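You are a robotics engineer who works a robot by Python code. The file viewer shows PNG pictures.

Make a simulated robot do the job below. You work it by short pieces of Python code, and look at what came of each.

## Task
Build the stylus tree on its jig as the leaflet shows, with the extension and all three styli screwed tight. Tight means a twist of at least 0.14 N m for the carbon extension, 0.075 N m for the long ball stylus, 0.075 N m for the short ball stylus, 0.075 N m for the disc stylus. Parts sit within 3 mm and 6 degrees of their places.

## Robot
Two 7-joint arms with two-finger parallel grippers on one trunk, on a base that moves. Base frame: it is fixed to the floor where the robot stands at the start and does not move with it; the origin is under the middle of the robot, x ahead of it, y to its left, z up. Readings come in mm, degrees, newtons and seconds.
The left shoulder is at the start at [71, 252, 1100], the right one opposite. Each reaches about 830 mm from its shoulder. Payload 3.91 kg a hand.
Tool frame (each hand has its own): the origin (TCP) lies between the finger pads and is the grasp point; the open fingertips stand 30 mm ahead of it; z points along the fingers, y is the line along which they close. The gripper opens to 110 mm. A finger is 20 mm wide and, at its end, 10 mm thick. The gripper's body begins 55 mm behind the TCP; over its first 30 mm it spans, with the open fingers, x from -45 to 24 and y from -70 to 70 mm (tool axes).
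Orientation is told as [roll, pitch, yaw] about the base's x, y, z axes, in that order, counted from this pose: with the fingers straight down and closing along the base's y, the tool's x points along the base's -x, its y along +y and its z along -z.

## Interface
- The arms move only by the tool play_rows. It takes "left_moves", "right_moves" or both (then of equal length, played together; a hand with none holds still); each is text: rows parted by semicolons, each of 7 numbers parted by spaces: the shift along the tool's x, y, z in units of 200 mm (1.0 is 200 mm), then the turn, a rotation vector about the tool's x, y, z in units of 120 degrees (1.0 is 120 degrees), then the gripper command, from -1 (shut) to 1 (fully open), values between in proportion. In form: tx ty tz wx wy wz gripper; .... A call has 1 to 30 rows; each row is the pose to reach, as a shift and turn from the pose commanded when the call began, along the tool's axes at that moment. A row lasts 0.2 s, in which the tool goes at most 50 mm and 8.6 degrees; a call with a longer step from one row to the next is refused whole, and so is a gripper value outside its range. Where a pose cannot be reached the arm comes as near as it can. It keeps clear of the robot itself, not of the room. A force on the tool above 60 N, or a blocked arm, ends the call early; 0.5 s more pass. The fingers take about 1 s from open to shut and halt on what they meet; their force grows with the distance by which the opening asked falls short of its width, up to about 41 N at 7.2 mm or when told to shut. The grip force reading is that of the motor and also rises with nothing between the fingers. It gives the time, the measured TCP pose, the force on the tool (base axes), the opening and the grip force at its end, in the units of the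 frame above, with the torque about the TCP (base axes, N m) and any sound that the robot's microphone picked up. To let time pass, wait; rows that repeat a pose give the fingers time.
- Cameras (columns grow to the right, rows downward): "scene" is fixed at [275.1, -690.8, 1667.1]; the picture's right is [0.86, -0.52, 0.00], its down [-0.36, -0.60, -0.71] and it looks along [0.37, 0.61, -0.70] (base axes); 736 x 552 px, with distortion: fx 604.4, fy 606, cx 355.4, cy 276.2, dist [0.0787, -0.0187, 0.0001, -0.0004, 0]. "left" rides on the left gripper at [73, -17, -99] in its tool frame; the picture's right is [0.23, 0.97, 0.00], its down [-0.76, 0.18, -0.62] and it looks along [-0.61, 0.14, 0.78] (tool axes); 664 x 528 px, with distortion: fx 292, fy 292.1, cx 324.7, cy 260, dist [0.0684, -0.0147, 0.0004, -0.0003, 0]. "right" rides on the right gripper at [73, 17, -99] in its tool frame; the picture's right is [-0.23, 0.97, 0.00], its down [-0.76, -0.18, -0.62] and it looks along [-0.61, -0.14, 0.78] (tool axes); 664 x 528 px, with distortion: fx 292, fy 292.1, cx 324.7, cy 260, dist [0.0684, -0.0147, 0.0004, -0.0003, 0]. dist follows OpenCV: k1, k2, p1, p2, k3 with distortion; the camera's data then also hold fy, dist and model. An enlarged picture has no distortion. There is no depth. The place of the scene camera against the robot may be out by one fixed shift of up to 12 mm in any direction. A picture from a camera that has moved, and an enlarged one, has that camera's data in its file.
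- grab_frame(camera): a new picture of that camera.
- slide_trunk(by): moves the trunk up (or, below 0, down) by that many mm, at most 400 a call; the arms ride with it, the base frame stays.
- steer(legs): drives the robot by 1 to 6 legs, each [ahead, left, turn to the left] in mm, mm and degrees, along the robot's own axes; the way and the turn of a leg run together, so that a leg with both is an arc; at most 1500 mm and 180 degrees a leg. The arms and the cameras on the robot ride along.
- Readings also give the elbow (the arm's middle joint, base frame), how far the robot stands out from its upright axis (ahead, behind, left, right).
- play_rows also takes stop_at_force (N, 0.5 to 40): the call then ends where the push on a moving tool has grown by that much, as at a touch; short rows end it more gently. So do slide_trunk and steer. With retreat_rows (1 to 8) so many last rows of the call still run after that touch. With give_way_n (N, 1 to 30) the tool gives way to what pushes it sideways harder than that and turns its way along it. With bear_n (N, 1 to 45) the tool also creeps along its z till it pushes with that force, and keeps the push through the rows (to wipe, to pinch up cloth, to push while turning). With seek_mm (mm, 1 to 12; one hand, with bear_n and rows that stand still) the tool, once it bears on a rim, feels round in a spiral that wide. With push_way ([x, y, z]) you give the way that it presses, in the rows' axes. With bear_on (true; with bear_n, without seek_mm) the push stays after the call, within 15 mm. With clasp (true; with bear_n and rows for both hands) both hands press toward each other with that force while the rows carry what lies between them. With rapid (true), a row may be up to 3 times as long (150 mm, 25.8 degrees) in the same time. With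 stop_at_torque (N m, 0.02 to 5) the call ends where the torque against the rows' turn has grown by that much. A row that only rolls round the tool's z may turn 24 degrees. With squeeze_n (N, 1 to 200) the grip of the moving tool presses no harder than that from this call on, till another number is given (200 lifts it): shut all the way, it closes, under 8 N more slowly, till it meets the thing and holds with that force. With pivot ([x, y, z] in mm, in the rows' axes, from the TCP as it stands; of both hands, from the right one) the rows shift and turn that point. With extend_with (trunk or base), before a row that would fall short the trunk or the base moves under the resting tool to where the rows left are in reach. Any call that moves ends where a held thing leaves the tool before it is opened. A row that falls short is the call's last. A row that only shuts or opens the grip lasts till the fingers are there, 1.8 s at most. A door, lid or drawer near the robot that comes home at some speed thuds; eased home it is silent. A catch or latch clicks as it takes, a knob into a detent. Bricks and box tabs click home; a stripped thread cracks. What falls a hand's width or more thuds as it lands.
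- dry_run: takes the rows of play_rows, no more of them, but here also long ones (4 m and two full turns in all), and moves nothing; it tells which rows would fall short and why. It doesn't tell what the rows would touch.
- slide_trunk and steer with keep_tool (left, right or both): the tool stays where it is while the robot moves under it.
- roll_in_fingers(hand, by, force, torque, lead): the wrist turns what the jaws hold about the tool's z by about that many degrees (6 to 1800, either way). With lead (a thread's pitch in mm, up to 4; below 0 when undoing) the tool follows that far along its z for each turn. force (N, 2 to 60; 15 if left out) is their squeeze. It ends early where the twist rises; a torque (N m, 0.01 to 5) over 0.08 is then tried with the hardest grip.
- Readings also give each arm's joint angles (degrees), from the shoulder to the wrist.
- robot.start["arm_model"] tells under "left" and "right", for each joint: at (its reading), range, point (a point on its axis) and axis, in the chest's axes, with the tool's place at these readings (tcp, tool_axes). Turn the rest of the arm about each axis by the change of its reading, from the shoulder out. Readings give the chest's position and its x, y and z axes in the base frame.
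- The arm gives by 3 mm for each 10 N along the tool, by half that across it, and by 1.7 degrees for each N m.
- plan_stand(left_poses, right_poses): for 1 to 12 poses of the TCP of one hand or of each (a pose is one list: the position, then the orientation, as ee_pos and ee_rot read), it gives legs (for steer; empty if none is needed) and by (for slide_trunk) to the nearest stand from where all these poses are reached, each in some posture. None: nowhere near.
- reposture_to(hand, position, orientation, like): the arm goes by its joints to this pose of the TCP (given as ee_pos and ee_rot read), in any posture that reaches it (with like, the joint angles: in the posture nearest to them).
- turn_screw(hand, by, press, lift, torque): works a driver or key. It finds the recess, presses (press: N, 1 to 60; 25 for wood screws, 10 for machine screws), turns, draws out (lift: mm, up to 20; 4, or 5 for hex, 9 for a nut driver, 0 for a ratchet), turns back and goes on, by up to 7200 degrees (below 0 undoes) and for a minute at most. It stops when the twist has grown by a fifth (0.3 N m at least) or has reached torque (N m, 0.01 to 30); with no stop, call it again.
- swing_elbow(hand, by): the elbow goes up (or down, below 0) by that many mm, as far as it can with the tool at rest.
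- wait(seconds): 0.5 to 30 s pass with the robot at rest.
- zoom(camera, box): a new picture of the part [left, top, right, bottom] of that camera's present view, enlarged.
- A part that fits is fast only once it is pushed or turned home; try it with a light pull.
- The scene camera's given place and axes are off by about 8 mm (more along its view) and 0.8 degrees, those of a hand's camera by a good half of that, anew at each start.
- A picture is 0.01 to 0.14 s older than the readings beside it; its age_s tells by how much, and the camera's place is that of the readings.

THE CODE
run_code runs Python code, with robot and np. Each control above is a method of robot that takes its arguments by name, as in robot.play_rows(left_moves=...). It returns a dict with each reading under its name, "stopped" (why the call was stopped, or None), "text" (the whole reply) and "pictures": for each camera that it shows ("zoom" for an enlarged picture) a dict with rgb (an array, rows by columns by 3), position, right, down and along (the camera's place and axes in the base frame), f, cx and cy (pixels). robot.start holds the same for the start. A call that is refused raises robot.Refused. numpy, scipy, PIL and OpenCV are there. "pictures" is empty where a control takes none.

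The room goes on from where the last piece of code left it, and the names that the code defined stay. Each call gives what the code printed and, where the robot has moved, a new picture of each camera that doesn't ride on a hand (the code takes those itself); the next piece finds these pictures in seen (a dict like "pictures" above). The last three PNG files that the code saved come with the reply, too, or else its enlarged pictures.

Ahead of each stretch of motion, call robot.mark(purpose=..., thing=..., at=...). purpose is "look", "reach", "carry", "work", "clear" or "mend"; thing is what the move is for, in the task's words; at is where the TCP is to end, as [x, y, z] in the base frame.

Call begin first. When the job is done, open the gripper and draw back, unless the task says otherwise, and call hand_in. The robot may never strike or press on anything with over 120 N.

Request:
begin()

```text
The code runs in /workdir/runs/start0.
t: 0.0
left_ee_pos: [484.5, 64.4, 1179.3]
left_ee_rot: [0.0, 0.1, 0.0]
left_force: [-0.9, 0.1, 0.3]
left_wrist_torque: [-0.01, 0.0, -0.02]
left_width: 110.0
left_grasp_force: 0.0
left_joint angles: [142.4, 16.1, -74.2, 80.2, -70.5, 114.4, -108.6]
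left_elbow: [371.1, 317.0, 1233.4]
right_ee_pos: [315.7, -293.7, 1190.1]
right_ee_rot: [0.0, -0.1, 0.0]
right_force: [0.8, -0.6, -0.2]
right_wrist_torque: [-0.04, -0.02, 0.02]
right_width: 110.1
right_grasp_force: 0.1
right_joint angles: [32.4, 130.7, 34.3, 119.6, 142.9, -94.7, 44.1]
right_elbow: [83.0, -492.1, 1331.3]
trunk travel left (down, up): [-365.0, 150.0]
robot x, y, heading: [-0.0, 0.2, -0.2]
stands out: [532.0, 303.0, 390.0, 574.0]
chest position: [53.7, -0.6, 1110.0]
chest axes: [[0.8683, 0.0, -0.4961], [0.0, 1.0, 0.0], [0.4961, 0.0, 0.8683]]
at 0 s; pictures: scene
```

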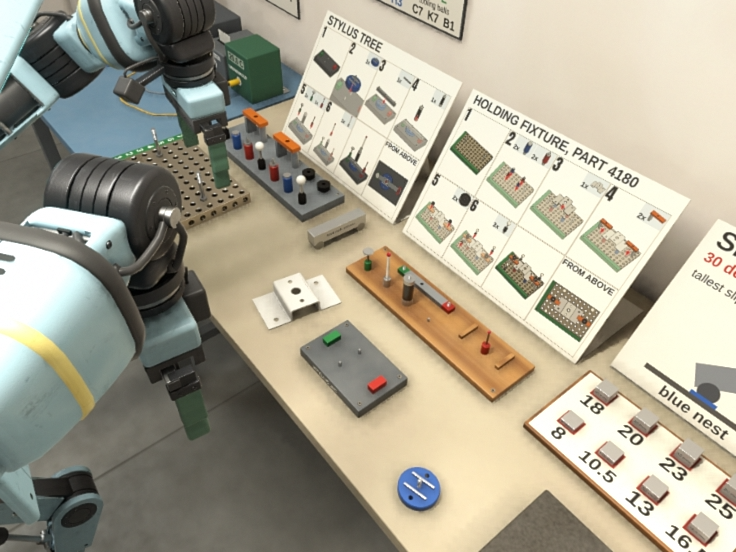

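```python
from PIL import Image
import cv2
def Z(cam, box, name):
    r = robot.zoom(camera=cam, box=box)
    p = r['pictures']['zoom']
    Image.fromarray(p['rgb']).save(name)
    return p
z1=Z('scene',[270,0,480,230],'leaf.png')
z2=Z('scene',[330,230,550,410],'rack.png')
z3=Z('scene',[280,300,460,520],'jig.png')
print({k:(v if k!='rgb' else v.shape) for k,v in z1.items()})
print(robot.start.keys())
print(robot.start['arm_model'])
```

```text
{'position': array([ 275.1, -690.8, 1667.1]), 'right': array([ 0.8554, -0.5179,  0.    ]), 'down': array([-0.3647, -0.6025, -0.7099]), 'along': array([ 0.3677,  0.6073, -0.7043]), 'f': 1475.0, 'cx': 320.4, 'cy': 662.3, 'age_s': 0.102, 'rgb': (550, 736, 3)}
dict_keys(['stopped', 'text', 't', 'left_ee_pos', 'left_ee_rot', 'left_force', 'left_wrist_torque', 'left_width', 'left_grasp_force', 'left_joint angles', 'left_elbow', 'right_ee_pos', 'right_ee_rot', 'right_force', 'right_wrist_torque', 'right_width', 'right_grasp_force', 'right_joint angles', 'right_elbow', 'trunk travel left (down, up)', 'robot x, y, heading', 'stands out', 'chest position', 'chest axes', 'pictures', 'arm_model'])
{'left': {'at': [142.41, 16.1, -74.17, 80.17, -70.48, 114.36, -108.56], 'range': [[-66.0, 170.0], [-23.0, 147.0], [-147.0, 147.0], [2.0, 144.0], [-164.0, 164.0], [-115.0, 115.0], [-172.0, 172.0]], 'point': [[20.0, 182.0, 0.0], [20.0, 252.0, 0.0], [78.5, 279.7, 76.0], [213.4, 316.5, 264.7], [235.7, 244.6, 334.6], [245.6, 64.2, 439.6], [272.9, 64.2, 391.8]], 'axis': [[0.0, -1.0, 0.0], [-0.7924, 0.0, 0.61], [-0.5861, -0.2773, -0.7613], [0.8085, -0.2621, -0.5269], [-0.0474, 0.8634, -0.5023], [0.823, 0.3187, 0.4702], [-0.4961, 0.0002, 0.8683]], 'slides': [False, False, False, False, False, False, False], 'tcp': [339.9, 64.2, 274.6], 'tool_axes': [[-0.8683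, -0.0005, -0.4961], [-0.0003, 1.0, -0.0004], [0.4961, -0.0002, -0.8683]]}, 'right': {'at': [32.38, 130.65, 34.29, 119.63, 142.95, -94.7, 44.13], 'range': [[-66.0, 170.0], [-23.0, 147.0], [-147.0, 147.0], [2.0, 144.0], [-164.0, 164.0], [-115.0, 115.0], [-172.0, 172.0]], 'point': [[20.0, -182.0, 0.0], [20.0, -252.0, 0.0], [-14.8, -327.7, 54.9], [-82.0, -493.5, 207.2], [-27.2, -439.6, 275.4], [94.0, -294.6, 364.4], [121.3, -294.6, 316.7]], 'axis': [[0.0, -1.0, 0.0], [-0.8445, 0.0, -0.5355], [-0.3489, -0.7587, 0.5502], [-0.8114, 0.5383, 0.2277], [0.5801, 0.6941, 0.4263], [0.6045, -0.7176, 0.3458], [0.4966, 0.0001, -0.868]], 'slides': [False, False, False, False, False, False, False], 'tcp': [188.4, -294.6, 199.5], 'tool_axes': [[-0.868, -0.0002, -0.4966], [-0.0002, 1.0, 0.0], [0.4966, 0.0001, -0.868]]}}
at 0 s; pictures: leaf.png, rack.png, jig.png
```

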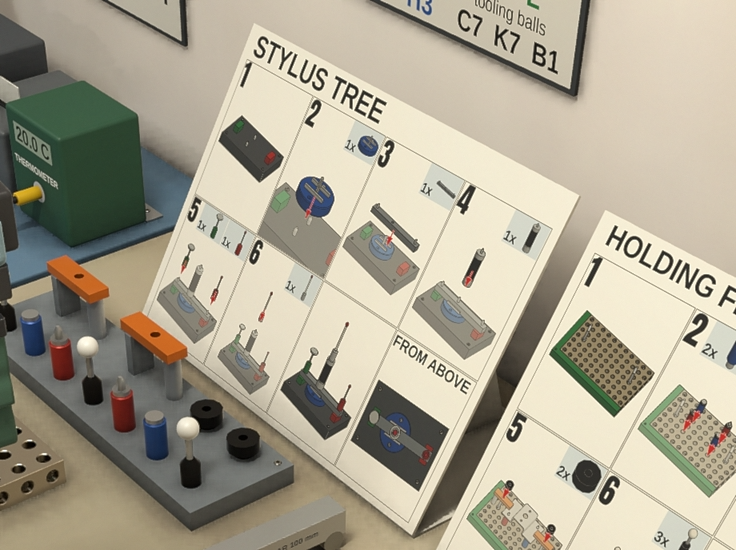

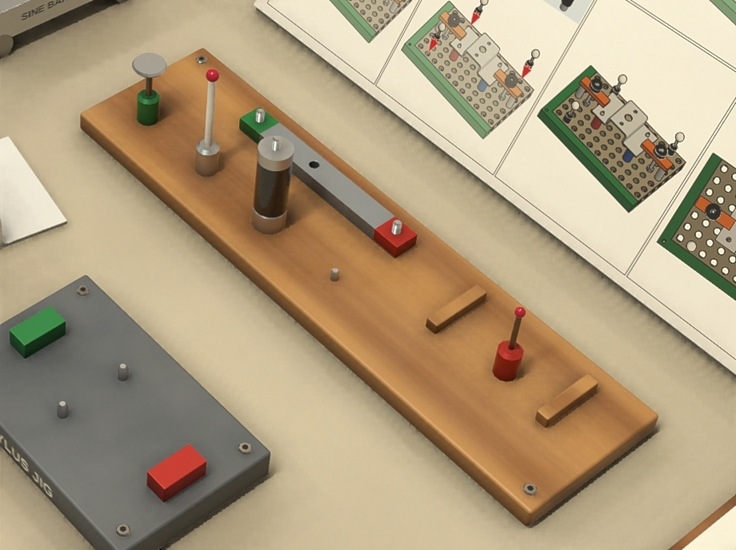

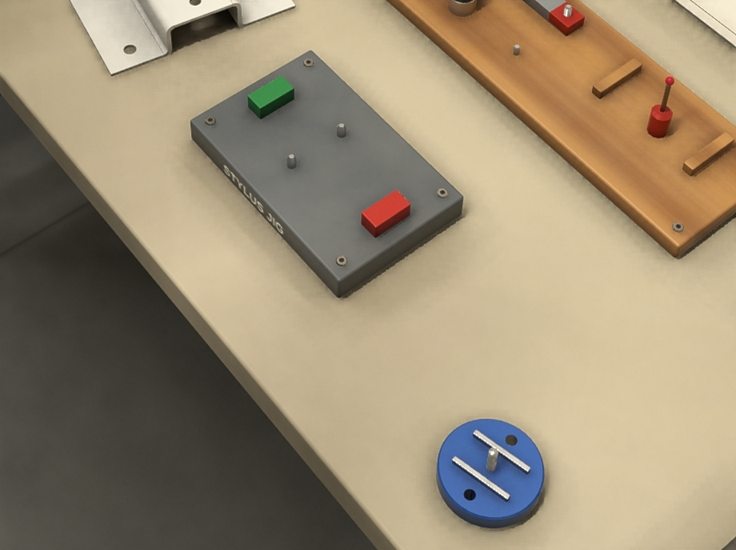

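```python
a=Z('scene',[300,20,400,130],'l1.png')
b=Z('scene',[355,50,465,160],'l2.png')
c=Z('scene',[280,80,380,190],'l3.png')
```

```text
at 0 s; pictures: l1.png, l2.png, l3.png
```

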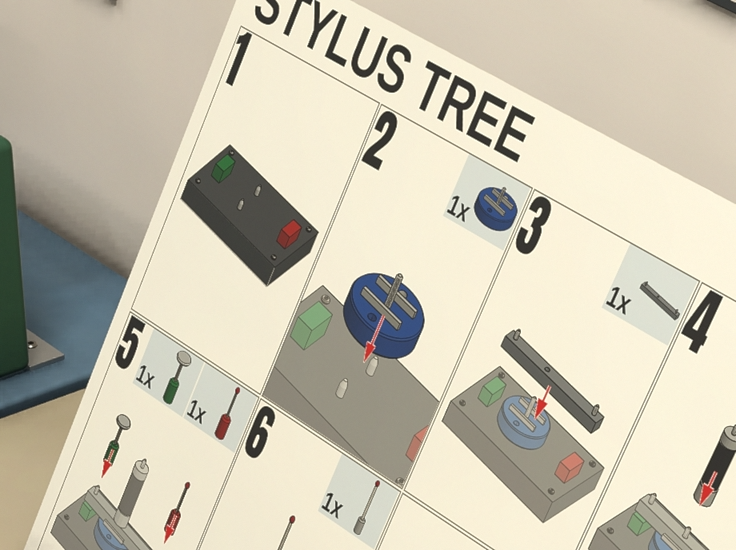

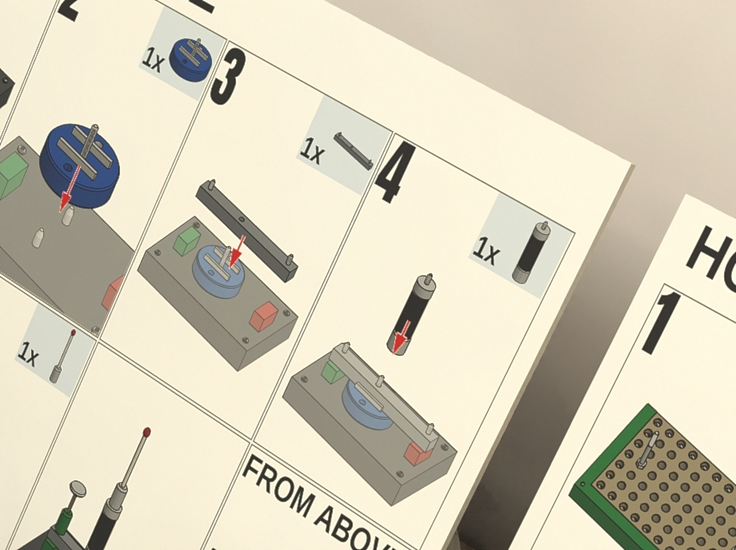

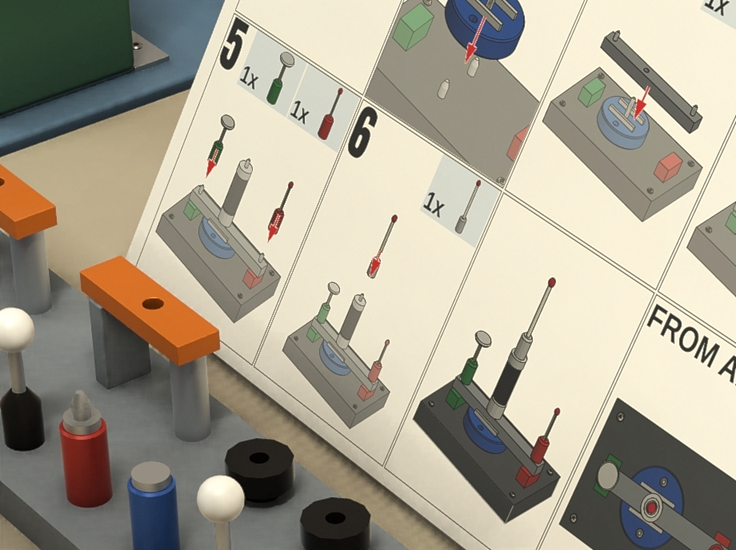

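```python
a=Z('scene',[330,130,430,220],'l4.png')
pl=robot.grab_frame(camera='left')['pictures']['left']
pr=robot.grab_frame(camera='right')['pictures']['right']
Image.fromarray(pl['rgb']).save('hl.png');Image.fromarray(pr['rgb']).save('hr.png')
for p in (pl,pr): print({k:(v if k!='rgb' else v.shape) for k,v in p.items()})
```

```text
{'position': array([ 410.8,   47.1, 1279.3]), 'right': array([-2.284e-01,  9.735e-01,  3.000e-04]), 'down': array([0.7615, 0.1785, 0.6231]), 'along': array([ 0.6065,  0.1426, -0.7822]), 'f': 292.0, 'cx': 324.7, 'cy': 260.0, 'fy': 292.1, 'dist': array([ 0.0684, -0.0147,  0.0004, -0.0003,  0.    ]), 'model': 'radial', 'age_s': 0.036, 'rgb': (528, 664, 3)}
{'position': array([ 242.7, -277. , 1289.6]), 'right': array([2.264e-01, 9.740e-01, 1.000e-04]), 'down': array([ 0.7606, -0.1769,  0.6246]), 'along': array([ 0.6084, -0.1413, -0.781 ]), 'f': 292.0, 'cx': 324.7, 'cy': 260.0, 'fy': 292.1, 'dist': array([ 0.0684, -0.0147,  0.0004, -0.0003,  0.    ]), 'model': 'radial', 'age_s': 0.052, 'rgb': (528, 664, 3)}
at 0 s; pictures: l4.png, hl.png, hr.png
```

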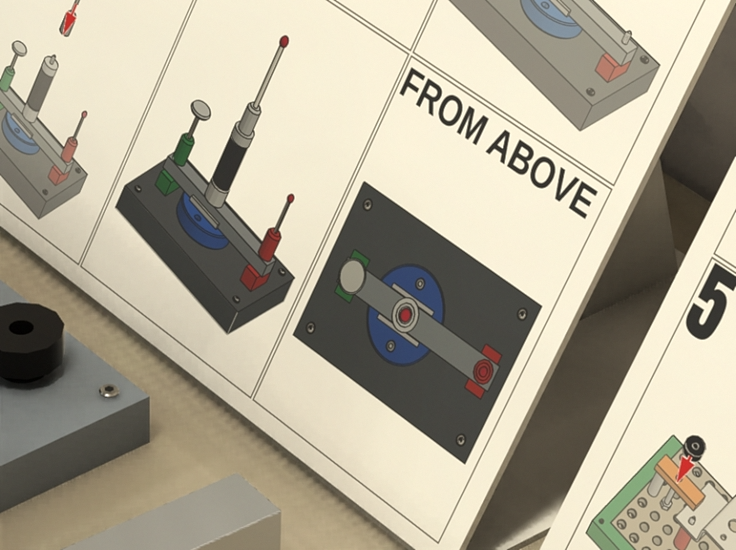

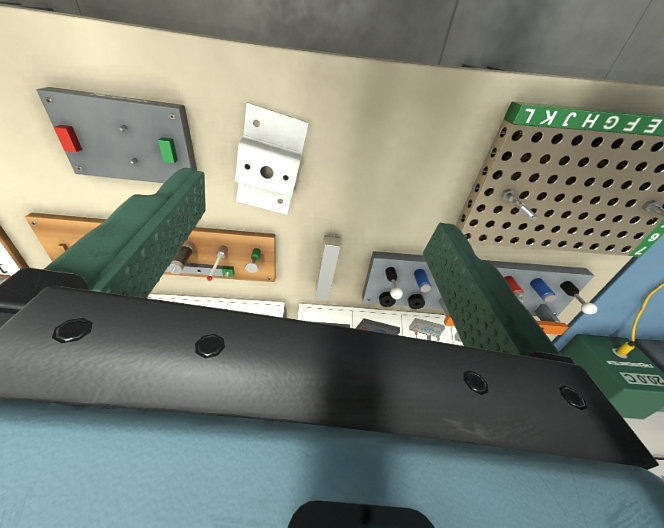

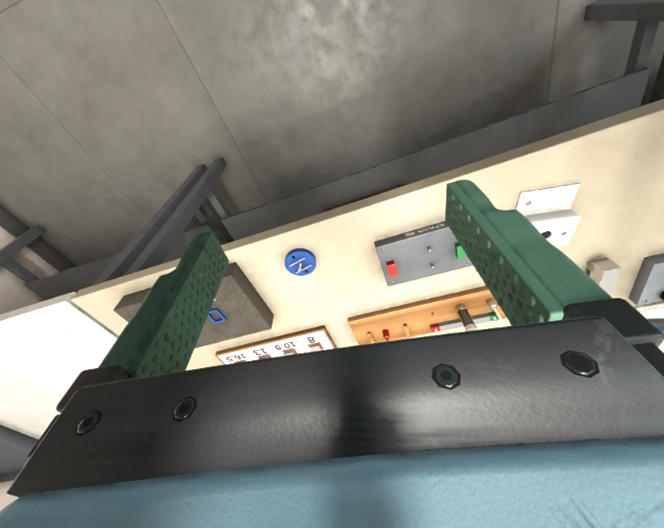

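```python
js=Z('scene',[295,312,415,420],'js.png')
jl=Z('left',[30,70,200,200],'jl.png')
jr=Z('right',[365,200,485,300],'jr.png')
for p in (js,jl,jr): print({k:(v if k!='rgb' else v.shape) for k,v in p.items()})
```

```text
{'position': array([ 275.1, -690.8, 1667.1]), 'right': array([ 0.8554, -0.5179,  0.    ]), 'down': array([-0.3647, -0.6025, -0.7099]), 'along': array([ 0.3677,  0.6073, -0.7043]), 'f': 3105.0, 'cx': 370.0, 'cy': -183.5, 'age_s': 0.102, 'rgb': (550, 736, 3)}
{'position': array([ 410.8,   47.1, 1279.3]), 'right': array([-2.284e-01,  9.735e-01,  3.000e-04]), 'down': array([0.7615, 0.1785, 0.6231]), 'along': array([ 0.6065,  0.1426, -0.7822]), 'f': 1206.8, 'cx': 1159.4, 'cy': 759.4, 'age_s': 0.036, 'rgb': (524, 664, 3)}
{'position': array([ 242.7, -277. , 1289.6]), 'right': array([2.264e-01, 9.740e-01, 1.000e-04]), 'down': array([ 0.7606, -0.1769,  0.6246]), 'along': array([ 0.6084, -0.1413, -0.781 ]), 'f': 1534.1, 'cx': -186.9, 'cy': 313.9, 'age_s': 0.052, 'rgb': (524, 664, 3)}
at 0 s; pictures: js.png, jl.png, jr.png
```

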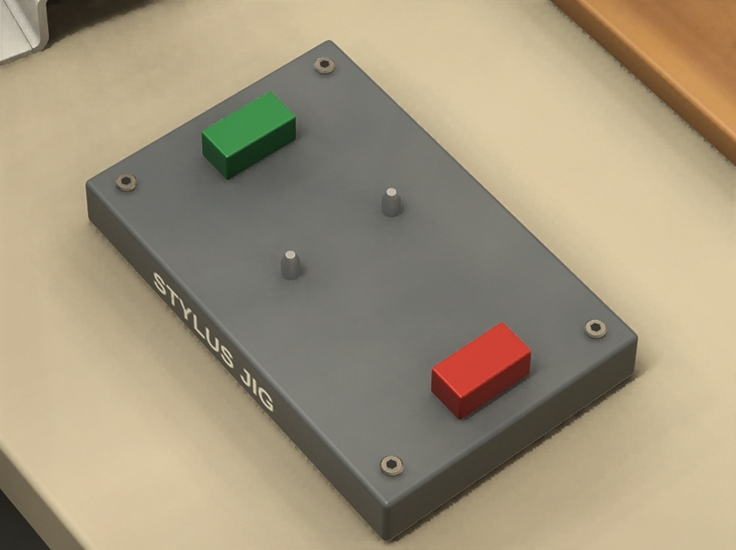

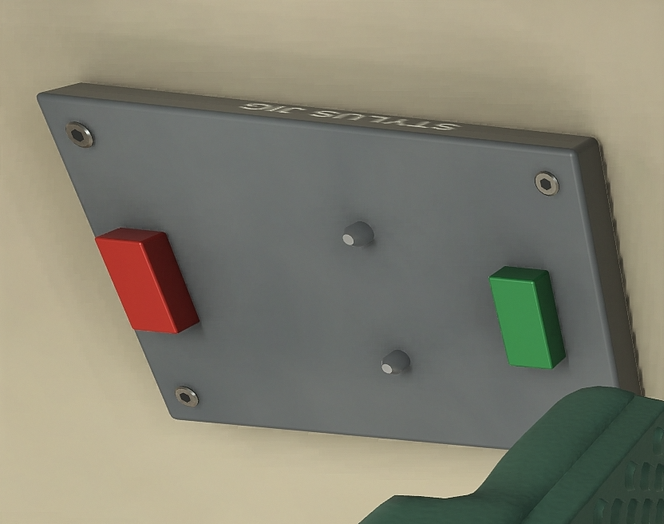

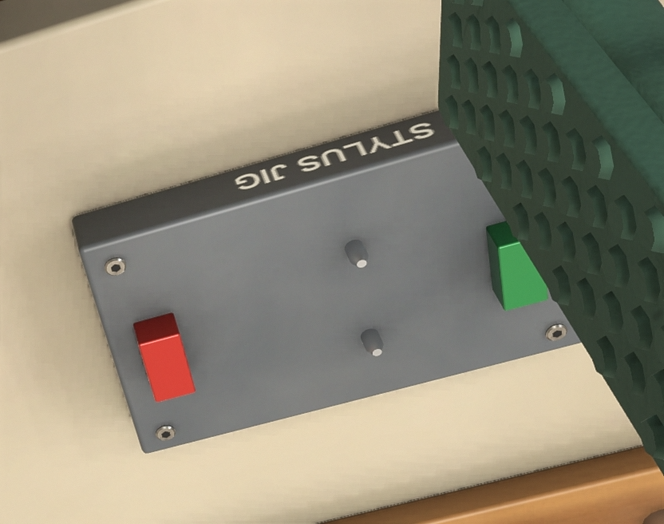

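```python
rs=Z('scene',[343,238,463,328],'rs.png')
rl=Z('left',[165,215,285,300],'rl.png')
rr=Z('right',[345,270,515,370],'rr.png')
```

```text
at 0 s; pictures: rs.png, rl.png, rr.png
```

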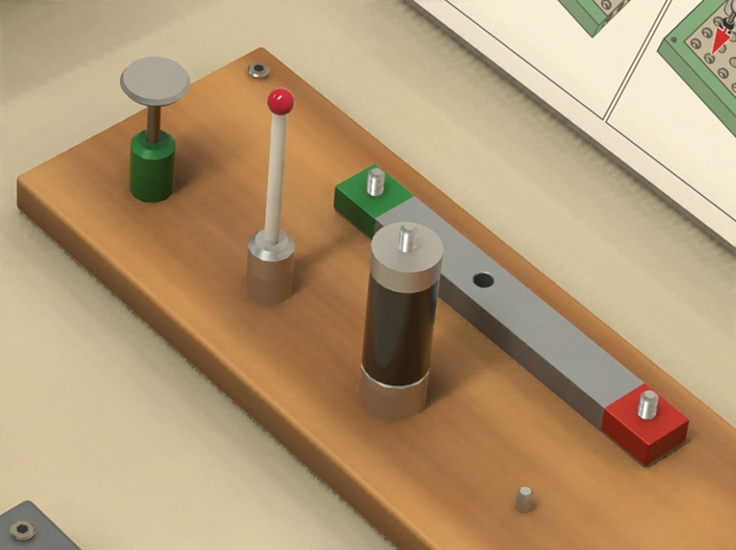

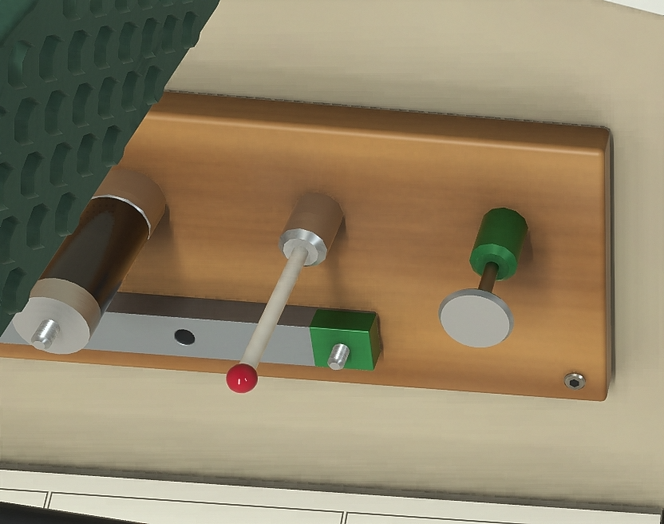

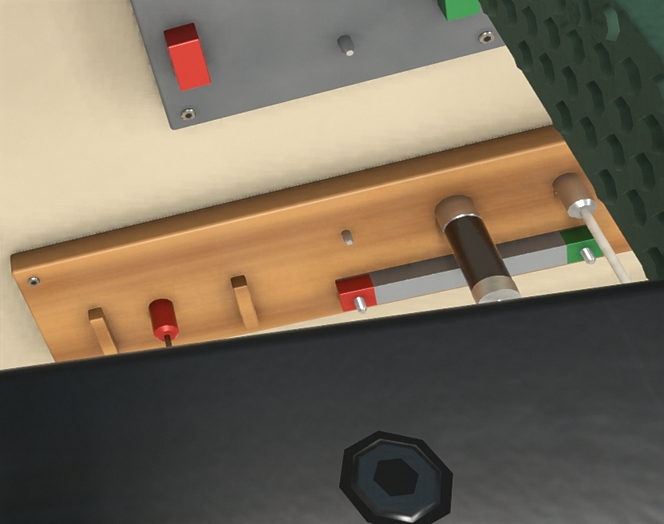

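```python
ps=Z('scene',[370,450,470,525],'ps.png')
prr=Z('right',[270,237,332,287],'pr.png')
rs2=Z('scene',[420,305,540,405],'rs2.png')
```

```text
at 0 s; pictures: ps.png, pr.png, rs2.png
```

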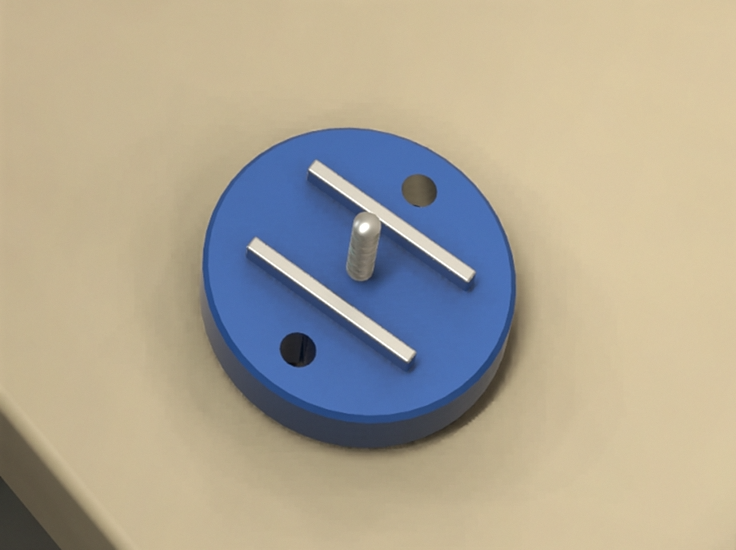

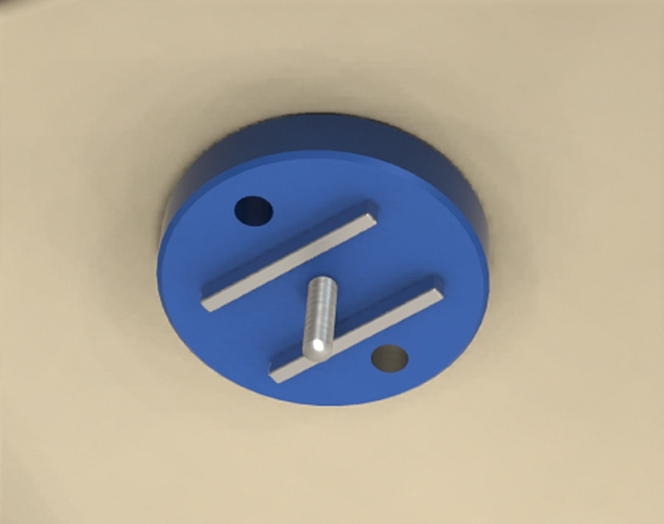

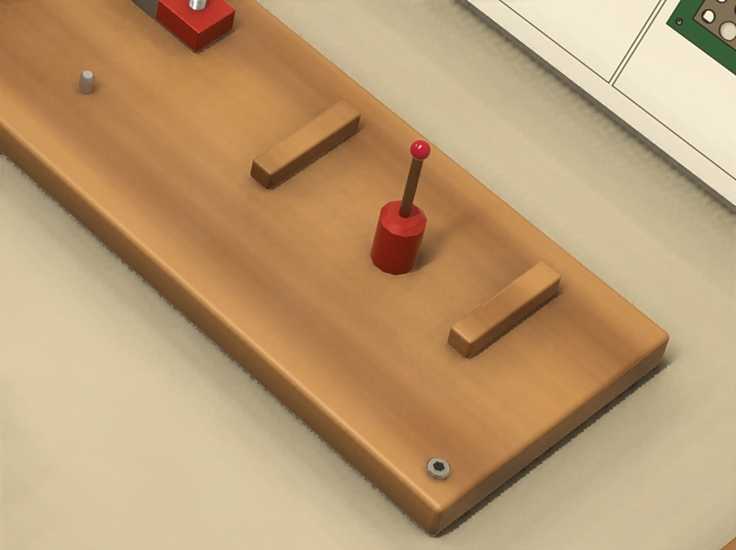

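```python
from scipy.spatial.transform import Rotation as Rot
from scipy.optimize import least_squares
np.set_printoptions(precision=2,suppress=True,linewidth=160)
PICS={}; OBS=[]
def addpic(name,cam,p):
    R=np.stack([p['right'],p['down'],p['along']],1); U,_,Vt=np.linalg.svd(R); R=U@Vt
    PICS[name]=dict(cam=cam,pos=np.array(p['position'],float),R=R,f=p['f'],cx=p['cx'],cy=p['cy'],rgb=p['rgb'],dist=p.get('dist'),fy=p.get('fy',p['f']))
for n,c,p in [('js','scene',js),('jl','left',jl),('jr','right',jr),('rs','scene',rs),('rl','left',rl),('rr','right',rr),('ps','scene',ps),('pr','right',prr),('rs2','scene',rs2)]: addpic(n,c,p)
def ob(pic,**kw):
    for k,v in kw.items():
        OBS[:]=[o for o in OBS if not(o[0]==pic and o[1]==k)]
        OBS.append((pic,k,np.array(v,float)))
ob('js',sNG=(126,182.5),sFG=(324,65),sFR=(595.5,328),sNR=(391.5,465.5),pinN=(290.5,255),pinF=(391.5,192))
ob('jl',sNG=(546,183.5),sNR=(79,134.5),sFR=(186.5,397),pinN=(348,239.5),pinF=(386.5,368.5))
ob('jr',sNR=(115.5,267),sFR=(165.5,433.5),sFG=(556,332.5),pinN=(361.5,263.5),pinF=(377,352))
ob('rs',sFG=(22,529.5),wFL=(258.5,69.5),disc=(155,79),lball=(280.5,101.5),ext=(408.5,229),bG=(376,173),bR=(650,396),bH=(483,280),peg=(525.5,491.5))
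ob('rl',wFL=(574.5,381.5),disc=(476,319),lball=(241.5,378),ext=(39.5,342),bG=(336,364),bH=(185,337))
ob('rr',sFR=(188,114.5),sFG=(486.5,37.5),pinF=(349.5,52.5),peg=(350,243),wNR=(34,281),bR=(363,308.5),bG=(591.5,260.5))
ob('rs2',peg=(87.5,75),wNR=(438.5,467.5),sball=(420,149.5))
ob('ps',hN=(297.5,349.5),hF=(419.5,190.5),r1a=(254,241.5),r1b=(410,356),r2a=(314.5,164.5),r2b=(470.5,276))
ob('pr',hN=(253.5,211),hF=(389.5,358.5),r1a=(371.5,218.5),r1b=(206,305),r2a=(438.5,293),r2b=(275,377))
CAL={'scene':np.zeros(6),'left':np.zeros(6),'right':np.zeros(6)}
def campose(pic,cal=None):
    P=PICS[pic]; c=(cal or CAL)[P['cam']]
    return P['pos']+P['R']@c[:3], P['R']@Rot.from_rotvec(np.radians(c[3:])).as_matrix()
def proj(pic,X,cal=None):
    P=PICS[pic]; o,R=campose(pic,cal); q=(np.asarray(X,float)-o)@R
    x=q[...,0]/q[...,2]; y=q[...,1]/q[...,2]
    if P['dist'] is not None:
        k1,k2,p1,p2,k3=P['dist']; r2=x*x+y*y; s=1+k1*r2+k2*r2*r2
        x,y=x*s+2*p1*x*y+p2*(r2+2*x*x), y*s+p1*(r2+2*y*y)+2*p2*x*y
    return np.stack([P['f']*x+P['cx'],P['fy']*y+P['cy']],-1)
def ray(pic,uv,cal=None):
    P=PICS[pic]; o,R=campose(pic,cal)
    if P['dist'] is not None:
        K=np.array([[P['f'],0,P['cx']],[0,P['fy'],P['cy']],[0,0,1]])
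        x,y=cv2.undistortPoints(np.array([[uv]],float),K,np.array(P['dist']))[0,0]
    else: x,y=(uv[0]-P['cx'])/P['f'],(uv[1]-P['cy'])/P['fy']
    d=R@np.array([x,y,1.]); return o,d/np.linalg.norm(d)
def onz(pic,uv,z):
    o,d=ray(pic,uv); return o+d*(z-o[2])/d[2]
def tri(lst):
    A=np.zeros((3,3));b=np.zeros(3)
    for pic,uv in lst:
        o,d=ray(pic,uv); M=np.eye(3)-np.outer(d,d); A+=M;b+=M@o
    return np.linalg.solve(A,b)
PT={}
def BA(extra=None,verbose=True):
    names=sorted({o[1] for o in OBS})
    names=[n for n in names if len({tuple(np.round(PICS[o[0]]['pos']/5)) for o in OBS if o[1]==n})>1]
    X0=np.array([tri([(o[0],o[2]) for o in OBS if o[1]==n]) for n in names])
    cams=['scene','left','right']; obs=[o for o in OBS if o[1] in names]
    def un(x): return {c:x[6*i:6*i+6] for i,c in enumerate(cams)}, dict(zip(names,x[18:].reshape(-1,3)))
    def res(x):
        cal,pts=un(x); r=[]
        for pic,n,uv in obs:
            s=np.hypot(0.8,PICS[pic]['f']*0.0004)
            r+=list((proj(pic,pts[n],cal)-uv)/s)
        r+=list(cal['scene']/np.array([7,7,9,.5,.5,.5]))
        for c in ('left','right'): r+=list(cal[c]/np.array([2.6,2.6,3.5,.3,.3,.3]))
        if extra: r+=list(extra(pts))
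        return np.array(r)
    s=least_squares(res,np.r_[np.concatenate([CAL[c] for c in cams]),X0.ravel()])
    cal,pts=un(s.x); CAL.update({k:v.copy() for k,v in cal.items()}); PT.update(pts)
    sd=np.sqrt(np.diag(np.linalg.inv(s.jac.T@s.jac)))
    if verbose:
        print('cost',s.cost,len(s.fun)-len(s.x))
        for i,c in enumerate(cams): print(c,CAL[c],sd[6*i:6*i+6])
        for i,n in enumerate(names): print(n,pts[n],sd[18+3*i:21+3*i],[ (o[0],round(float(np.linalg.norm(proj(o[0],pts[n])-o[2])),1)) for o in obs if o[1]==n])
def ex(p):
    return [(p['sNG'][2]-p['sFR'][2])/.1,(p['sFG'][2]-p['sFR'][2])/.1,(p['sNR'][2]-p['sFR'][2])/.1,(p['pinN'][2]-p['pinF'][2])/.1,(p['wFL'][2]-p['wNR'][2])/.1,(p['bG'][2]-p['bR'][2])/.1,(p['hN'][2]-p['hF'][2])/.1]
BA(ex)
```

```text
cost 7.351703698946661 48
scene [ 0.12 -4.35  8.14  0.2   0.39 -0.34] [4.28 4.12 5.86 0.22 0.24 0.2 ]
left [-0.37  1.83  0.88  0.22 -0.18 -0.01] [2.34 2.18 2.68 0.21 0.23 0.18]
right [-1.29 -2.02 -1.28 -0.18  0.26 -0.05] [2.24 2.09 2.57 0.19 0.19 0.18]
bG [781.76 -43.21 895.07] [5.27 2.76 4.75] [('rs', 1.2), ('rl', 0.5), ('rr', 0.4)]
bH [787.62 -90.88 888.31] [5.31 2.64 4.81] [('rs', 1.1), ('rl', 0.4)]
bR [ 796.16 -158.35  895.06] [5.35 2.58 4.75] [('rs', 1.0), ('rr', 0.8)]
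disc [729.62   1.12 922.53] [4.79 2.81 4.49] [('rs', 1.4), ('rl', 0.5)]
ext [ 743.37 -108.34  945.86] [4.75 2.46 4.23] [('rs', 0.4), ('rl', 0.1)]
hF [ 582.11 -389.46  877.57] [3.61 3.09 4.67] [('ps', 0.6), ('pr', 0.3)]
hN [ 544.55 -403.36  877.57] [3.35 3.15 4.67] [('ps', 0.3), ('pr', 0.2)]
lball [736.53 -53.69 953.7 ] [4.71 2.56 4.17] [('rs', 0.7), ('rl', 0.2)]
peg [ 750.47 -162.98  885.75] [4.97 2.56 4.86] [('rs', 0.6), ('rr', 0.7), ('rs2', 0.7)]
pinF [ 609.52 -165.6   894.16] [3.72 2.25 4.53] [('js', 0.6), ('jl', 0.1), ('jr', 0.2), ('rr', 0.3)]
pinN [ 569.86 -170.62  894.16] [3.43 2.2  4.53] [('js', 0.7), ('jl', 0.2), ('jr', 0.6)]
r1a [ 548.33 -383.26  880.83] [3.38 3.01 4.65] [('ps', 0.7), ('pr', 0.4)]
r1b [ 560.03 -416.27  881.26] [3.47 3.25 4.66] [('ps', 0.5), ('pr', 0.3)]
r2a [ 566.93 -376.35  880.72] [3.5  2.99 4.66] [('ps', 0.3), ('pr', 0.1)]
r2b [ 578.84 -409.4   881.07] [3.6  3.22 4.67] [('ps', 0.2), ('pr', 0.1)]
sFG [ 621.84 -103.55  886.08] [3.91 2.4  4.66] [('js', 0.4), ('jr', 0.4), ('rs', 0.6), ('rr', 0.3)]
sFR [ 639.3  -237.41  886.07] [4.01 2.42 4.66] [('js', 0.7), ('jl', 0.5), ('jr', 0.4), ('rr', 0.5)]
sNG [ 542.28 -113.91  886.08] [3.28 2.17 4.65] [('js', 0.4), ('jl', 0.1)]
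sNR [ 559.71 -247.46  886.08] [3.42 2.34 4.66] [('js', 0.6), ('jl', 0.2), ('jr', 0.6)]
wFL [787.02  28.67 879.33] [5.45 3.14 4.91] [('rs', 0.7), ('rl', 0.2)]
wNR [ 752.03 -329.06  879.33] [5.01 2.96 4.91] [('rr', 0.2), ('rs2', 0.3)]
at 0 s; pictures: none, as the robot has not moved
```

```python
def zon(pic,uv,xy):
    o,d=ray(pic,uv); t=np.dot(np.array(xy[:2])-o[:2],d[:2])/np.dot(d[:2],d[:2]); q=o+d*t
    return q[2], np.linalg.norm(q[:2]-np.array(xy[:2]))
# jig blocks
red=[tri([('js',a),('jl',b),('jr',c)]) for a,b,c in [((431.5,366),(140,239),(177,335)),((460.5,396),(96,237),(138,343)),((531,352),(132,329),(157,401)),((502,323),(177,333),(195,393))]]
print('red',np.array(red))
gr=[tri([('js',a),('jl',b)]) for a,b in [((202.5,133),(532,280)),((226,158),(490,277)),((296,117),(510,366)),((272,92),(552,368))]]
print('green',np.array(gr))
print('jig top',zon('js',(460.5,418),red[1]),zon('js',(226.5,179),gr[1]))
c=onz('js',(388,505),885); print(c,'table',zon('js',(388,541),c))
# plate
for uv in [(203,262),(516,285),(350,128),(365,423)]: 
    q=onz('ps',uv,877); print(q,np.linalg.norm(q[:2]-[563.3,-396.4]))
q=onz('ps',(365,423),876.8); print('plate bottom',zon('ps',(362,447),q))
print('stud',tri([('ps',(366.5,224)),('pr',(317.5,348))]), onz('ps',(360.5,269),877.6))
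print('hole d',np.linalg.norm(onz('ps',(279.5,349.5),877.6)-onz('ps',(316,349.5),877.6)),'stud d',np.linalg.norm(onz('ps',(349,250),887)-onz('ps',(377,252),887)))
# bar
for uv in [(334.5,186),(374.5,164),(647,441),(688,417),(602.5,405),(642,383)]: print('bar',onz('rs',uv,888.3))
print('bar bottom',zon('rs',(645,464),onz('rs',(647,441),888.3)))
# vertical parts
for n,pic,pts in [('ext','rs',[(407,247),(405,266),(395,365),(393,390)]),('lball','rs',[(272,240),(271,249),(269,286)]),('disc','rs',[(153.5,139),(153,148),(152,184),(155,83)])]:
    print(n,[np.round(zon(pic,uv,PT[n]),1) for uv in pts])
def wid(pic,a,b,X): 
    o,d=ray(pic,a);o,e=ray(pic,b); return np.linalg.norm(d-e)*np.linalg.norm(X-o)
print('ext d',wid('rs',(371,247),(443,250),PT['ext']),'long d',wid('rs',(247,249),(295,251),PT['lball']-[0,0,55]),'disc body',wid('rs',(130,150),(176,150),PT['disc']-[0,0,25]),'disc',wid('rs',(121,79),(190,79),PT['disc']),'ball',wid('rs',(266,101),(295,101),PT['lball']))
b=onz('rs2',(394,254),878.3); print('red base',b,'ball',zon('rs2',(420,149.5),b),zon('rs2',(403,219),b),wid('rs2',(379,216),(426,224),b+[0,0,18]))
print(onz('rr',(161.5,309),878.3))
```

```text
red [[ 583.54 -230.69  897.32]
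 [ 585.66 -243.7   896.41]
 [ 612.88 -240.5   896.59]
 [ 611.27 -227.25  896.78]]
green [[ 568.95 -116.16  896.47]
 [ 570.73 -128.73  896.32]
 [ 598.4  -125.46  896.29]
 [ 596.61 -112.45  896.09]]
jig top (np.float64(886.0263125061613), np.float64(0.3964510061866269)) (np.float64(885.7727076289909), np.float64(0.08393689128756013))
[ 551.99 -258.02  885.  ] table (np.float64(865.8496376444228), np.float64(0.25123662876237857))
[ 539.34 -380.18  877.  ] 28.933434170458526
[ 586.55 -413.75  877.  ] 29.009766526836916
[ 578.43 -372.21  877.  ] 28.532332961715415
[ 547.22 -420.83  877.  ] 29.251264412488585
plate bottom (np.float64(867.1483284829046), np.float64(0.25668938817503867))
stud [ 563.34 -396.19  894.26] [ 563.44 -396.59  877.6 ]
hole d 6.683815823821956 stud d 5.135485475988464
bar [772.   -35.49 888.3 ]
bar [787.91 -33.69 888.3 ]
bar [ 789.66 -167.06  888.3 ]
bar [ 805.36 -165.68  888.3 ]
bar [ 787.22 -149.48  888.3 ]
bar [ 802.19 -148.38  888.3 ]
bar bottom (np.float64(878.7203925449568), np.float64(0.5536468901373222))
ext [array([939. ,   0.1]), array([931.5,   0.1]), array([891.2,   0.1]), array([880.7,   0.3])]
lball [array([898.7,   0.2]), array([895. ,   0.1]), array([879.5,   0.2])]
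disc [array([898.5,   0.3]), array([894.8,   0.3]), array([879.7,   0.3]), array([921.4,   0.2])]
ext d 19.872732792149826 long d 14.106381530002162 disc body 13.913531204726608 disc 20.54155608883499 ball 8.212653100175901
red base [ 791.36 -262.73  878.3 ] ball (np.float64(926.3885811028103), np.float64(0.11746811542412541)) (np.float64(894.8103207505716), np.float64(0.04097444275052033)) 13.687435472659361
[ 793.81 -263.63  878.3 ]
at 0 s; pictures: none, as the robot has not moved
```

```python
addpic('s0','scene',robot.start['pictures']['scene'])
for uv in [(215,325),(300,428),(400,547)]: print(onz('s0',uv,865.5))
for uv in [(575,361),(688,200),(403,232)]: print('leaflet foot',onz('s0',uv,865.5))
poses=[[563,-396,898,0,0,110],[590,-168,918,0,0,97],[788,-91,910,0,0,97],[788,-91,1010,0,0,97],[743,-108,945,0,0,97],[730,1,912,0,0,97],[730,1,1010,0,0,97],[792,-263,912,0,0,97],[590,-168,1040,0,0,97],[598,-235,940,0,0,97]]
r=robot.plan_stand(right_poses=poses); print(r['text'])
r=robot.plan_stand(right_poses=[p[:5]+[p[5]-180] for p in poses]); print(r['text'])
r=robot.plan_stand(left_poses=[p[:5]+[p[5]-180] for p in poses]); print(r['text'])
print(robot.start['text'])
```

```text
[435.53  27.86 865.5 ]
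[ 468.2  -226.85  865.5 ]
[ 499.61 -445.16  865.5 ]
leaflet foot [ 913.73 -346.5   865.5 ]
leaflet foot [1433.07 -157.53  865.5 ]
leaflet foot [855.92  66.3  865.5 ]
legs: [[225.0, 75.0, 0.0]]
by: 0.0
legs: [[225.0, 75.0, 0.0]]
by: 0.0
legs: [[225.0, -225.0, 0.0], [0.0, 0.0, -15.0]]
by: 0.0
t: 0.0
left_ee_pos: [484.5, 64.4, 1179.3]
left_ee_rot: [0.0, 0.1, 0.0]
left_force: [-0.9, 0.1, 0.3]
left_wrist_torque: [-0.01, 0.0, -0.02]
left_width: 110.0
left_grasp_force: 0.0
left_joint angles: [142.4, 16.1, -74.2, 80.2, -70.5, 114.4, -108.6]
left_elbow: [371.1, 317.0, 1233.4]
right_ee_pos: [315.7, -293.7, 1190.1]
right_ee_rot: [0.0, -0.1, 0.0]
right_force: [0.8, -0.6, -0.2]
right_wrist_torque: [-0.04, -0.02, 0.02]
right_width: 110.1
right_grasp_force: 0.1
right_joint angles: [32.4, 130.7, 34.3, 119.6, 142.9, -94.7, 44.1]
right_elbow: [83.0, -492.1, 1331.3]
trunk travel left (down, up): [-365.0, 150.0]
robot x, y, heading: [-0.0, 0.2, -0.2]
stands out: [532.0, 303.0, 390.0, 574.0]
chest position: [53.7, -0.6, 1110.0]
chest axes: [[0.8683, 0.0, -0.4961], [0.0, 1.0, 0.0], [0.4961, 0.0, 0.8683]]
at 0 s; pictures: scene
```

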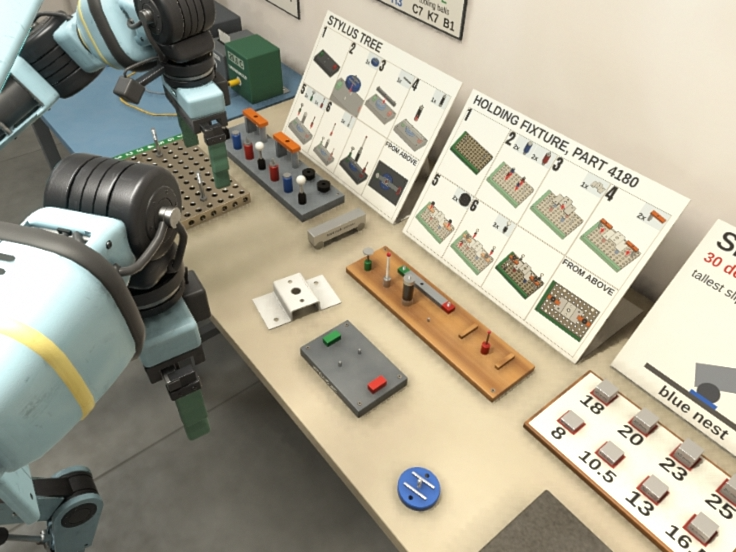

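```python
AM=robot.start['arm_model']
def fk(side,q):
    m=AM[side]; R=np.eye(3); t=np.zeros(3); pts=[]
    for i in range(7):
        a=np.array(m['axis'][i]);a=a/np.linalg.norm(a); p=np.array(m['point'][i])
        pts.append(R@p+t)
        Ri=Rot.from_rotvec(a*np.radians(q[i]-m['at'][i])).as_matrix()
        t=t+R@(p-Ri@p); R=R@Ri
    return R@np.array(m['tcp'])+t, R@np.array(m['tool_axes']).T, np.array(pts)
R0=np.diag([-1.,1,-1])
def Rof(rpy): return Rot.from_euler('xyz',rpy,degrees=True).as_matrix()@R0
C=np.array(robot.start['chest axes']).T; cp=np.array(robot.start['chest position'])
p,R,pts=fk('right',robot.start['right_joint angles']); print(C@p+cp, C@R, pts@C.T+cp)
def ik(side,pose,q0,base):
    m=AM[side]; lo,hi=np.array(m['range']).T
    Rb=Rot.from_euler('z',base[3],degrees=True).as_matrix()
    Cw=Rb@C; cw=Rb@cp+np.array(base[:3])
    def f(q):
        p,R,_=fk(side,q)
        return np.r_[Cw@p+cw-pose[:3], 200*Rot.from_matrix(Cw@R@Rof(pose[3:]).T).as_rotvec(),0.003*(q-q0),0.02*np.maximum(0,15-np.minimum(q-lo,hi-q))]
    s=least_squares(f,np.clip(q0,lo+.1,hi-.1),bounds=(lo,hi))
    return s.x,np.linalg.norm(s.fun[:6]),fk(side,s.x)[2][3]@Cw.T+cw
for base in ([150,0,0,0],[190,40,0,0],[225,75,0,0]):
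    print(base); q=np.array(robot.start['right_joint angles'])
    for P in poses:
        q,e,el=ik('right',np.array(P,float),q,base); print(P,np.round(q),round(e,1),np.round(el))
Z('scene',[0,400,200,552],'base.png');Z('right',[100,0,664,300],'floor.png');
```

```text
[ 316.44 -295.25 1190.04] [[-1. -0.  0.]
 [-0.  1. -0.]
 [-0. -0. -1.]] [[  71.07 -182.6  1100.08]
 [  71.07 -252.6  1100.08]
 [  68.06 -328.24 1165.08]
 [  85.2  -493.9  1330.81]
 [ 166.6  -440.   1362.87]
 [ 316.02 -295.02 1380.06]
 [ 316.13 -295.09 1325.1 ]]
[150, 0, 0, 0]
[563, -396, 898, 0, 0, 110] [ -4. 114.  20. 120. 100. -67. -71.] 0.0 [ 324. -553. 1204.]
[590, -168, 918, 0, 0, 97] [-41. 140.  68. 119.  99. -75. -23.] 0.0 [ 480. -447. 1181.]
[788, -91, 910, 0, 0, 97] [-61. 147.  90.  88.  88. -74. -42.] 79.6 [ 517. -409. 1096.]
[788, -91, 1010, 0, 0, 97] [-50. 147.  90.  87.  96. -79. -42.] 83.5 [ 512. -409. 1151.]
[743, -108, 945, 0, 0, 97] [-57. 147.  90.  91.  92. -82. -38.] 49.7 [ 516. -409. 1119.]
[730, 1, 912, 0, 0, 97] [-62. 147.  90. 101.  87. -68. -29.] 112.4 [ 516. -409. 1093.]
[730, 1, 1010, 0, 0, 97] [-50. 147.  90. 100.  97. -72. -29.] 115.1 [ 512. -409. 1153.]
[792, -263, 912, 0, 0, 97] [-60. 147.  90.  66.  90. -90. -64.] 2.1 [ 517. -409. 1101.]
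[590, -168, 1040, 0, 0, 97] [-43. 138.  92. 114. 108. -97. -23.] 0.0 [ 477. -451. 1183.]
[598, -235, 940, 0, 0, 97] [-51. 127.  84. 119.  96. -89. -32.] 0.0 [ 442. -501. 1133.]
[190, 40, 0, 0]
[563, -396, 898, 0, 0, 110] [ 16.  92.  11. 124.  90. -86. -75.] 0.0 [ 293. -545. 1108.]
[590, -168, 918, 0, 0, 97] [-27. 135.  53. 129. 101. -67. -24.] 0.0 [ 481. -433. 1222.]
[788, -91, 910, 0, 0, 97] [-60. 147.  90.  89.  89. -82. -41.] 38.4 [ 557. -369. 1099.]
[788, -91, 1010, 0, 0, 97] [-49. 147.  90.  88.  98. -88. -42.] 42.8 [ 551. -369. 1156.]
[743, -108, 945, 0, 0, 97] [-56. 147.  90.  93.  93. -90. -37.] 9.1 [ 556. -369. 1122.]
[730, 1, 912, 0, 0, 97] [-61. 147.  90. 103.  88. -76. -26.] 72.6 [ 557. -369. 1098.]
[730, 1, 1010, 0, 0, 97] [-48. 147.  90. 102. 100. -79. -27.] 75.7 [ 550. -369. 1161.]
[792, -263, 912, 0, 0, 97] [-52. 138.  77.  79.  97. -84. -62.] 0.0 [ 525. -415. 1130.]
[590, -168, 1040, 0, 0, 97] [-33. 129.  84. 124. 112. -93. -25.] 0.0 [ 471. -451. 1203.]
[598, -235, 940, 0, 0, 97] [-42. 117.  75. 127.  97. -86. -34.] 0.0 [ 433. -495. 1147.]
[225, 75, 0, 0]
[563, -396, 898, 0, 0, 110] [  -5.   76.   40.  126.   83. -100.  -83.] 0.0 [ 279. -505. 1036.]
[590, -168, 918, 0, 0, 97] [-27. 124.  54. 136.  97. -72. -24.] 0.0 [ 477. -441. 1198.]
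[788, -91, 910, 0, 0, 97] [-60. 147.  90.  90.  90. -89. -40.] 2.6 [ 592. -334. 1100.]
[788, -91, 1010, 0, 0, 97] [-49. 147.  90.  88.  99. -95. -41.] 7.3 [ 586. -334. 1159.]
[743, -108, 945, 0, 0, 97] [-52. 141.  85. 101.  96. -89. -35.] 0.0 [ 571. -364. 1138.]
[730, 1, 912, 0, 0, 97] [-60. 147.  90. 106.  89. -82. -24.] 38.9 [ 592. -334. 1100.]
[730, 1, 1010, 0, 0, 97] [-47. 147.  90. 104. 102. -86. -25.] 42.1 [ 584. -334. 1167.]
[792, -263, 912, 0, 0, 97] [-51. 129.  77.  88.  96. -84. -61.] 0.0 [ 526. -418. 1130.]
[590, -168, 1040, 0, 0, 97] [-32. 121.  85. 131. 114. -95. -25.] 0.0 [ 469. -449. 1190.]
[598, -235, 940, 0, 0, 97] [-42. 107.  76. 133.  96. -89. -37.] 0.0 [ 419. -486. 1134.]
at 0 s; pictures: base.png, floor.png
```

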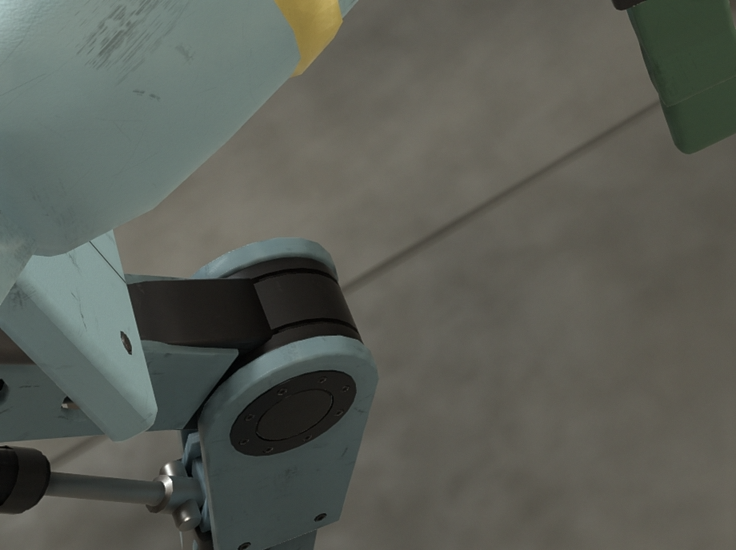

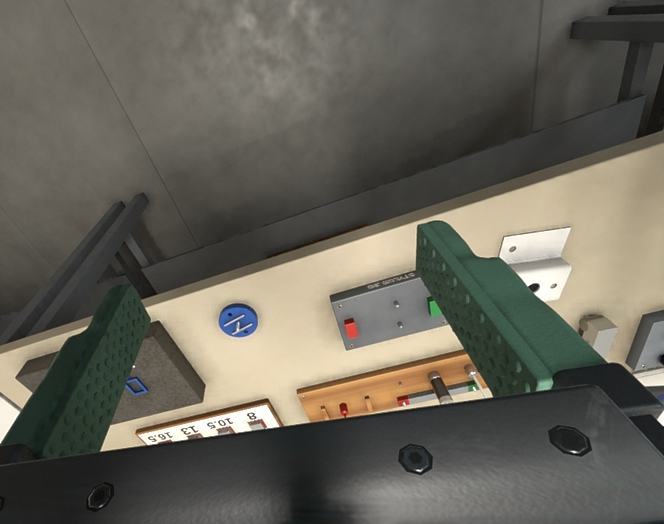

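```python
def evalstand(base,pr=False):
    q=np.array(robot.start['right_joint angles']); lo,hi=np.array(AM['right']['range']).T; worst=99; em=0
    for P in poses:
        q,e,el=ik('right',np.array(P,float),q,base); worst=min(worst,np.minimum(q-lo,hi-q).min()); em=max(em,e)
        if pr: print(P,np.round(q),round(e,1),np.round(el))
    return round(worst,1),round(em,1)
addpic('hl0','left',pl)
for h in (10,20,25,30):
  for x in (150,200):
    for y in (0,60,120):
        Rb=Rot.from_euler('z',h,degrees=True).as_matrix()
        j=Rb.T@(np.array([590,-168,905])-[x,y,0])
        print(h,x,y,evalstand([x,y,0,h]),proj('hl0',j))
```

```text
10 150 0 (np.float64(0.0), np.float64(49.0)) [ -28.34 -107.89]
10 150 60 (np.float64(0.0), np.float64(10.3)) [-112.15 -144.06]
10 150 120 (np.float64(6.4), np.float64(0.0)) [-163.88 -150.8 ]
10 200 0 (np.float64(0.0), np.float64(36.2)) [ -38.45 -197.4 ]
10 200 60 (np.float64(1.1), np.float64(0.0)) [-104.82 -211.05]
10 200 120 (np.float64(4.9), np.float64(0.0)) [ -74.69 -132.  ]
20 150 0 (np.float64(4.4), np.float64(0.0)) [-121.65 -194.67]
20 150 60 (np.float64(6.2), np.float64(0.0)) [ -56.79 -102.5 ]
20 150 120 (np.float64(4.4), np.float64(0.0)) [501.29 421.79]
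20 200 0 (np.float64(0.0), np.float64(10.7)) [ -54.03 -200.47]
20 200 60 (np.float64(0.0), np.float64(13.5)) [274.34 205.87]
20 200 120 (np.float64(0.0), np.float64(5.4)) [1912.46 1922.3 ]
25 150 0 (np.float64(2.9), np.float64(0.0)) [ -70.02 -145.68]
25 150 60 (np.float64(2.8), np.float64(0.0)) [438.33 374.03]
25 150 120 (np.float64(5.4), np.float64(0.0)) [2899.2  2695.25]
25 200 0 (np.float64(0.0), np.float64(25.3)) [162.56  63.59]
25 200 60 (np.float64(0.0), np.float64(25.5)) [1570.56 1693.08]
25 200 120 (np.float64(0.0), np.float64(14.2)) [8455.4  9109.23]
30 150 0 (np.float64(0.0), np.float64(2.4)) [284.26 219.63]
30 150 60 (np.float64(0.0), np.float64(0.0)) [2460.38 2442.24]
30 150 120 (np.float64(3.4), np.float64(0.0)) [13621.65 13472.18]
30 200 0 (np.float64(0.0), np.float64(38.6)) [1014.63 1120.7 ]
30 200 60 (np.float64(0.0), np.float64(35.4)) [6573.57 7671.07]
30 200 120 (np.float64(0.0), np.float64(20.4)) [40454.01 45983.24]
at 0 s; pictures: none, as the robot has not moved
```

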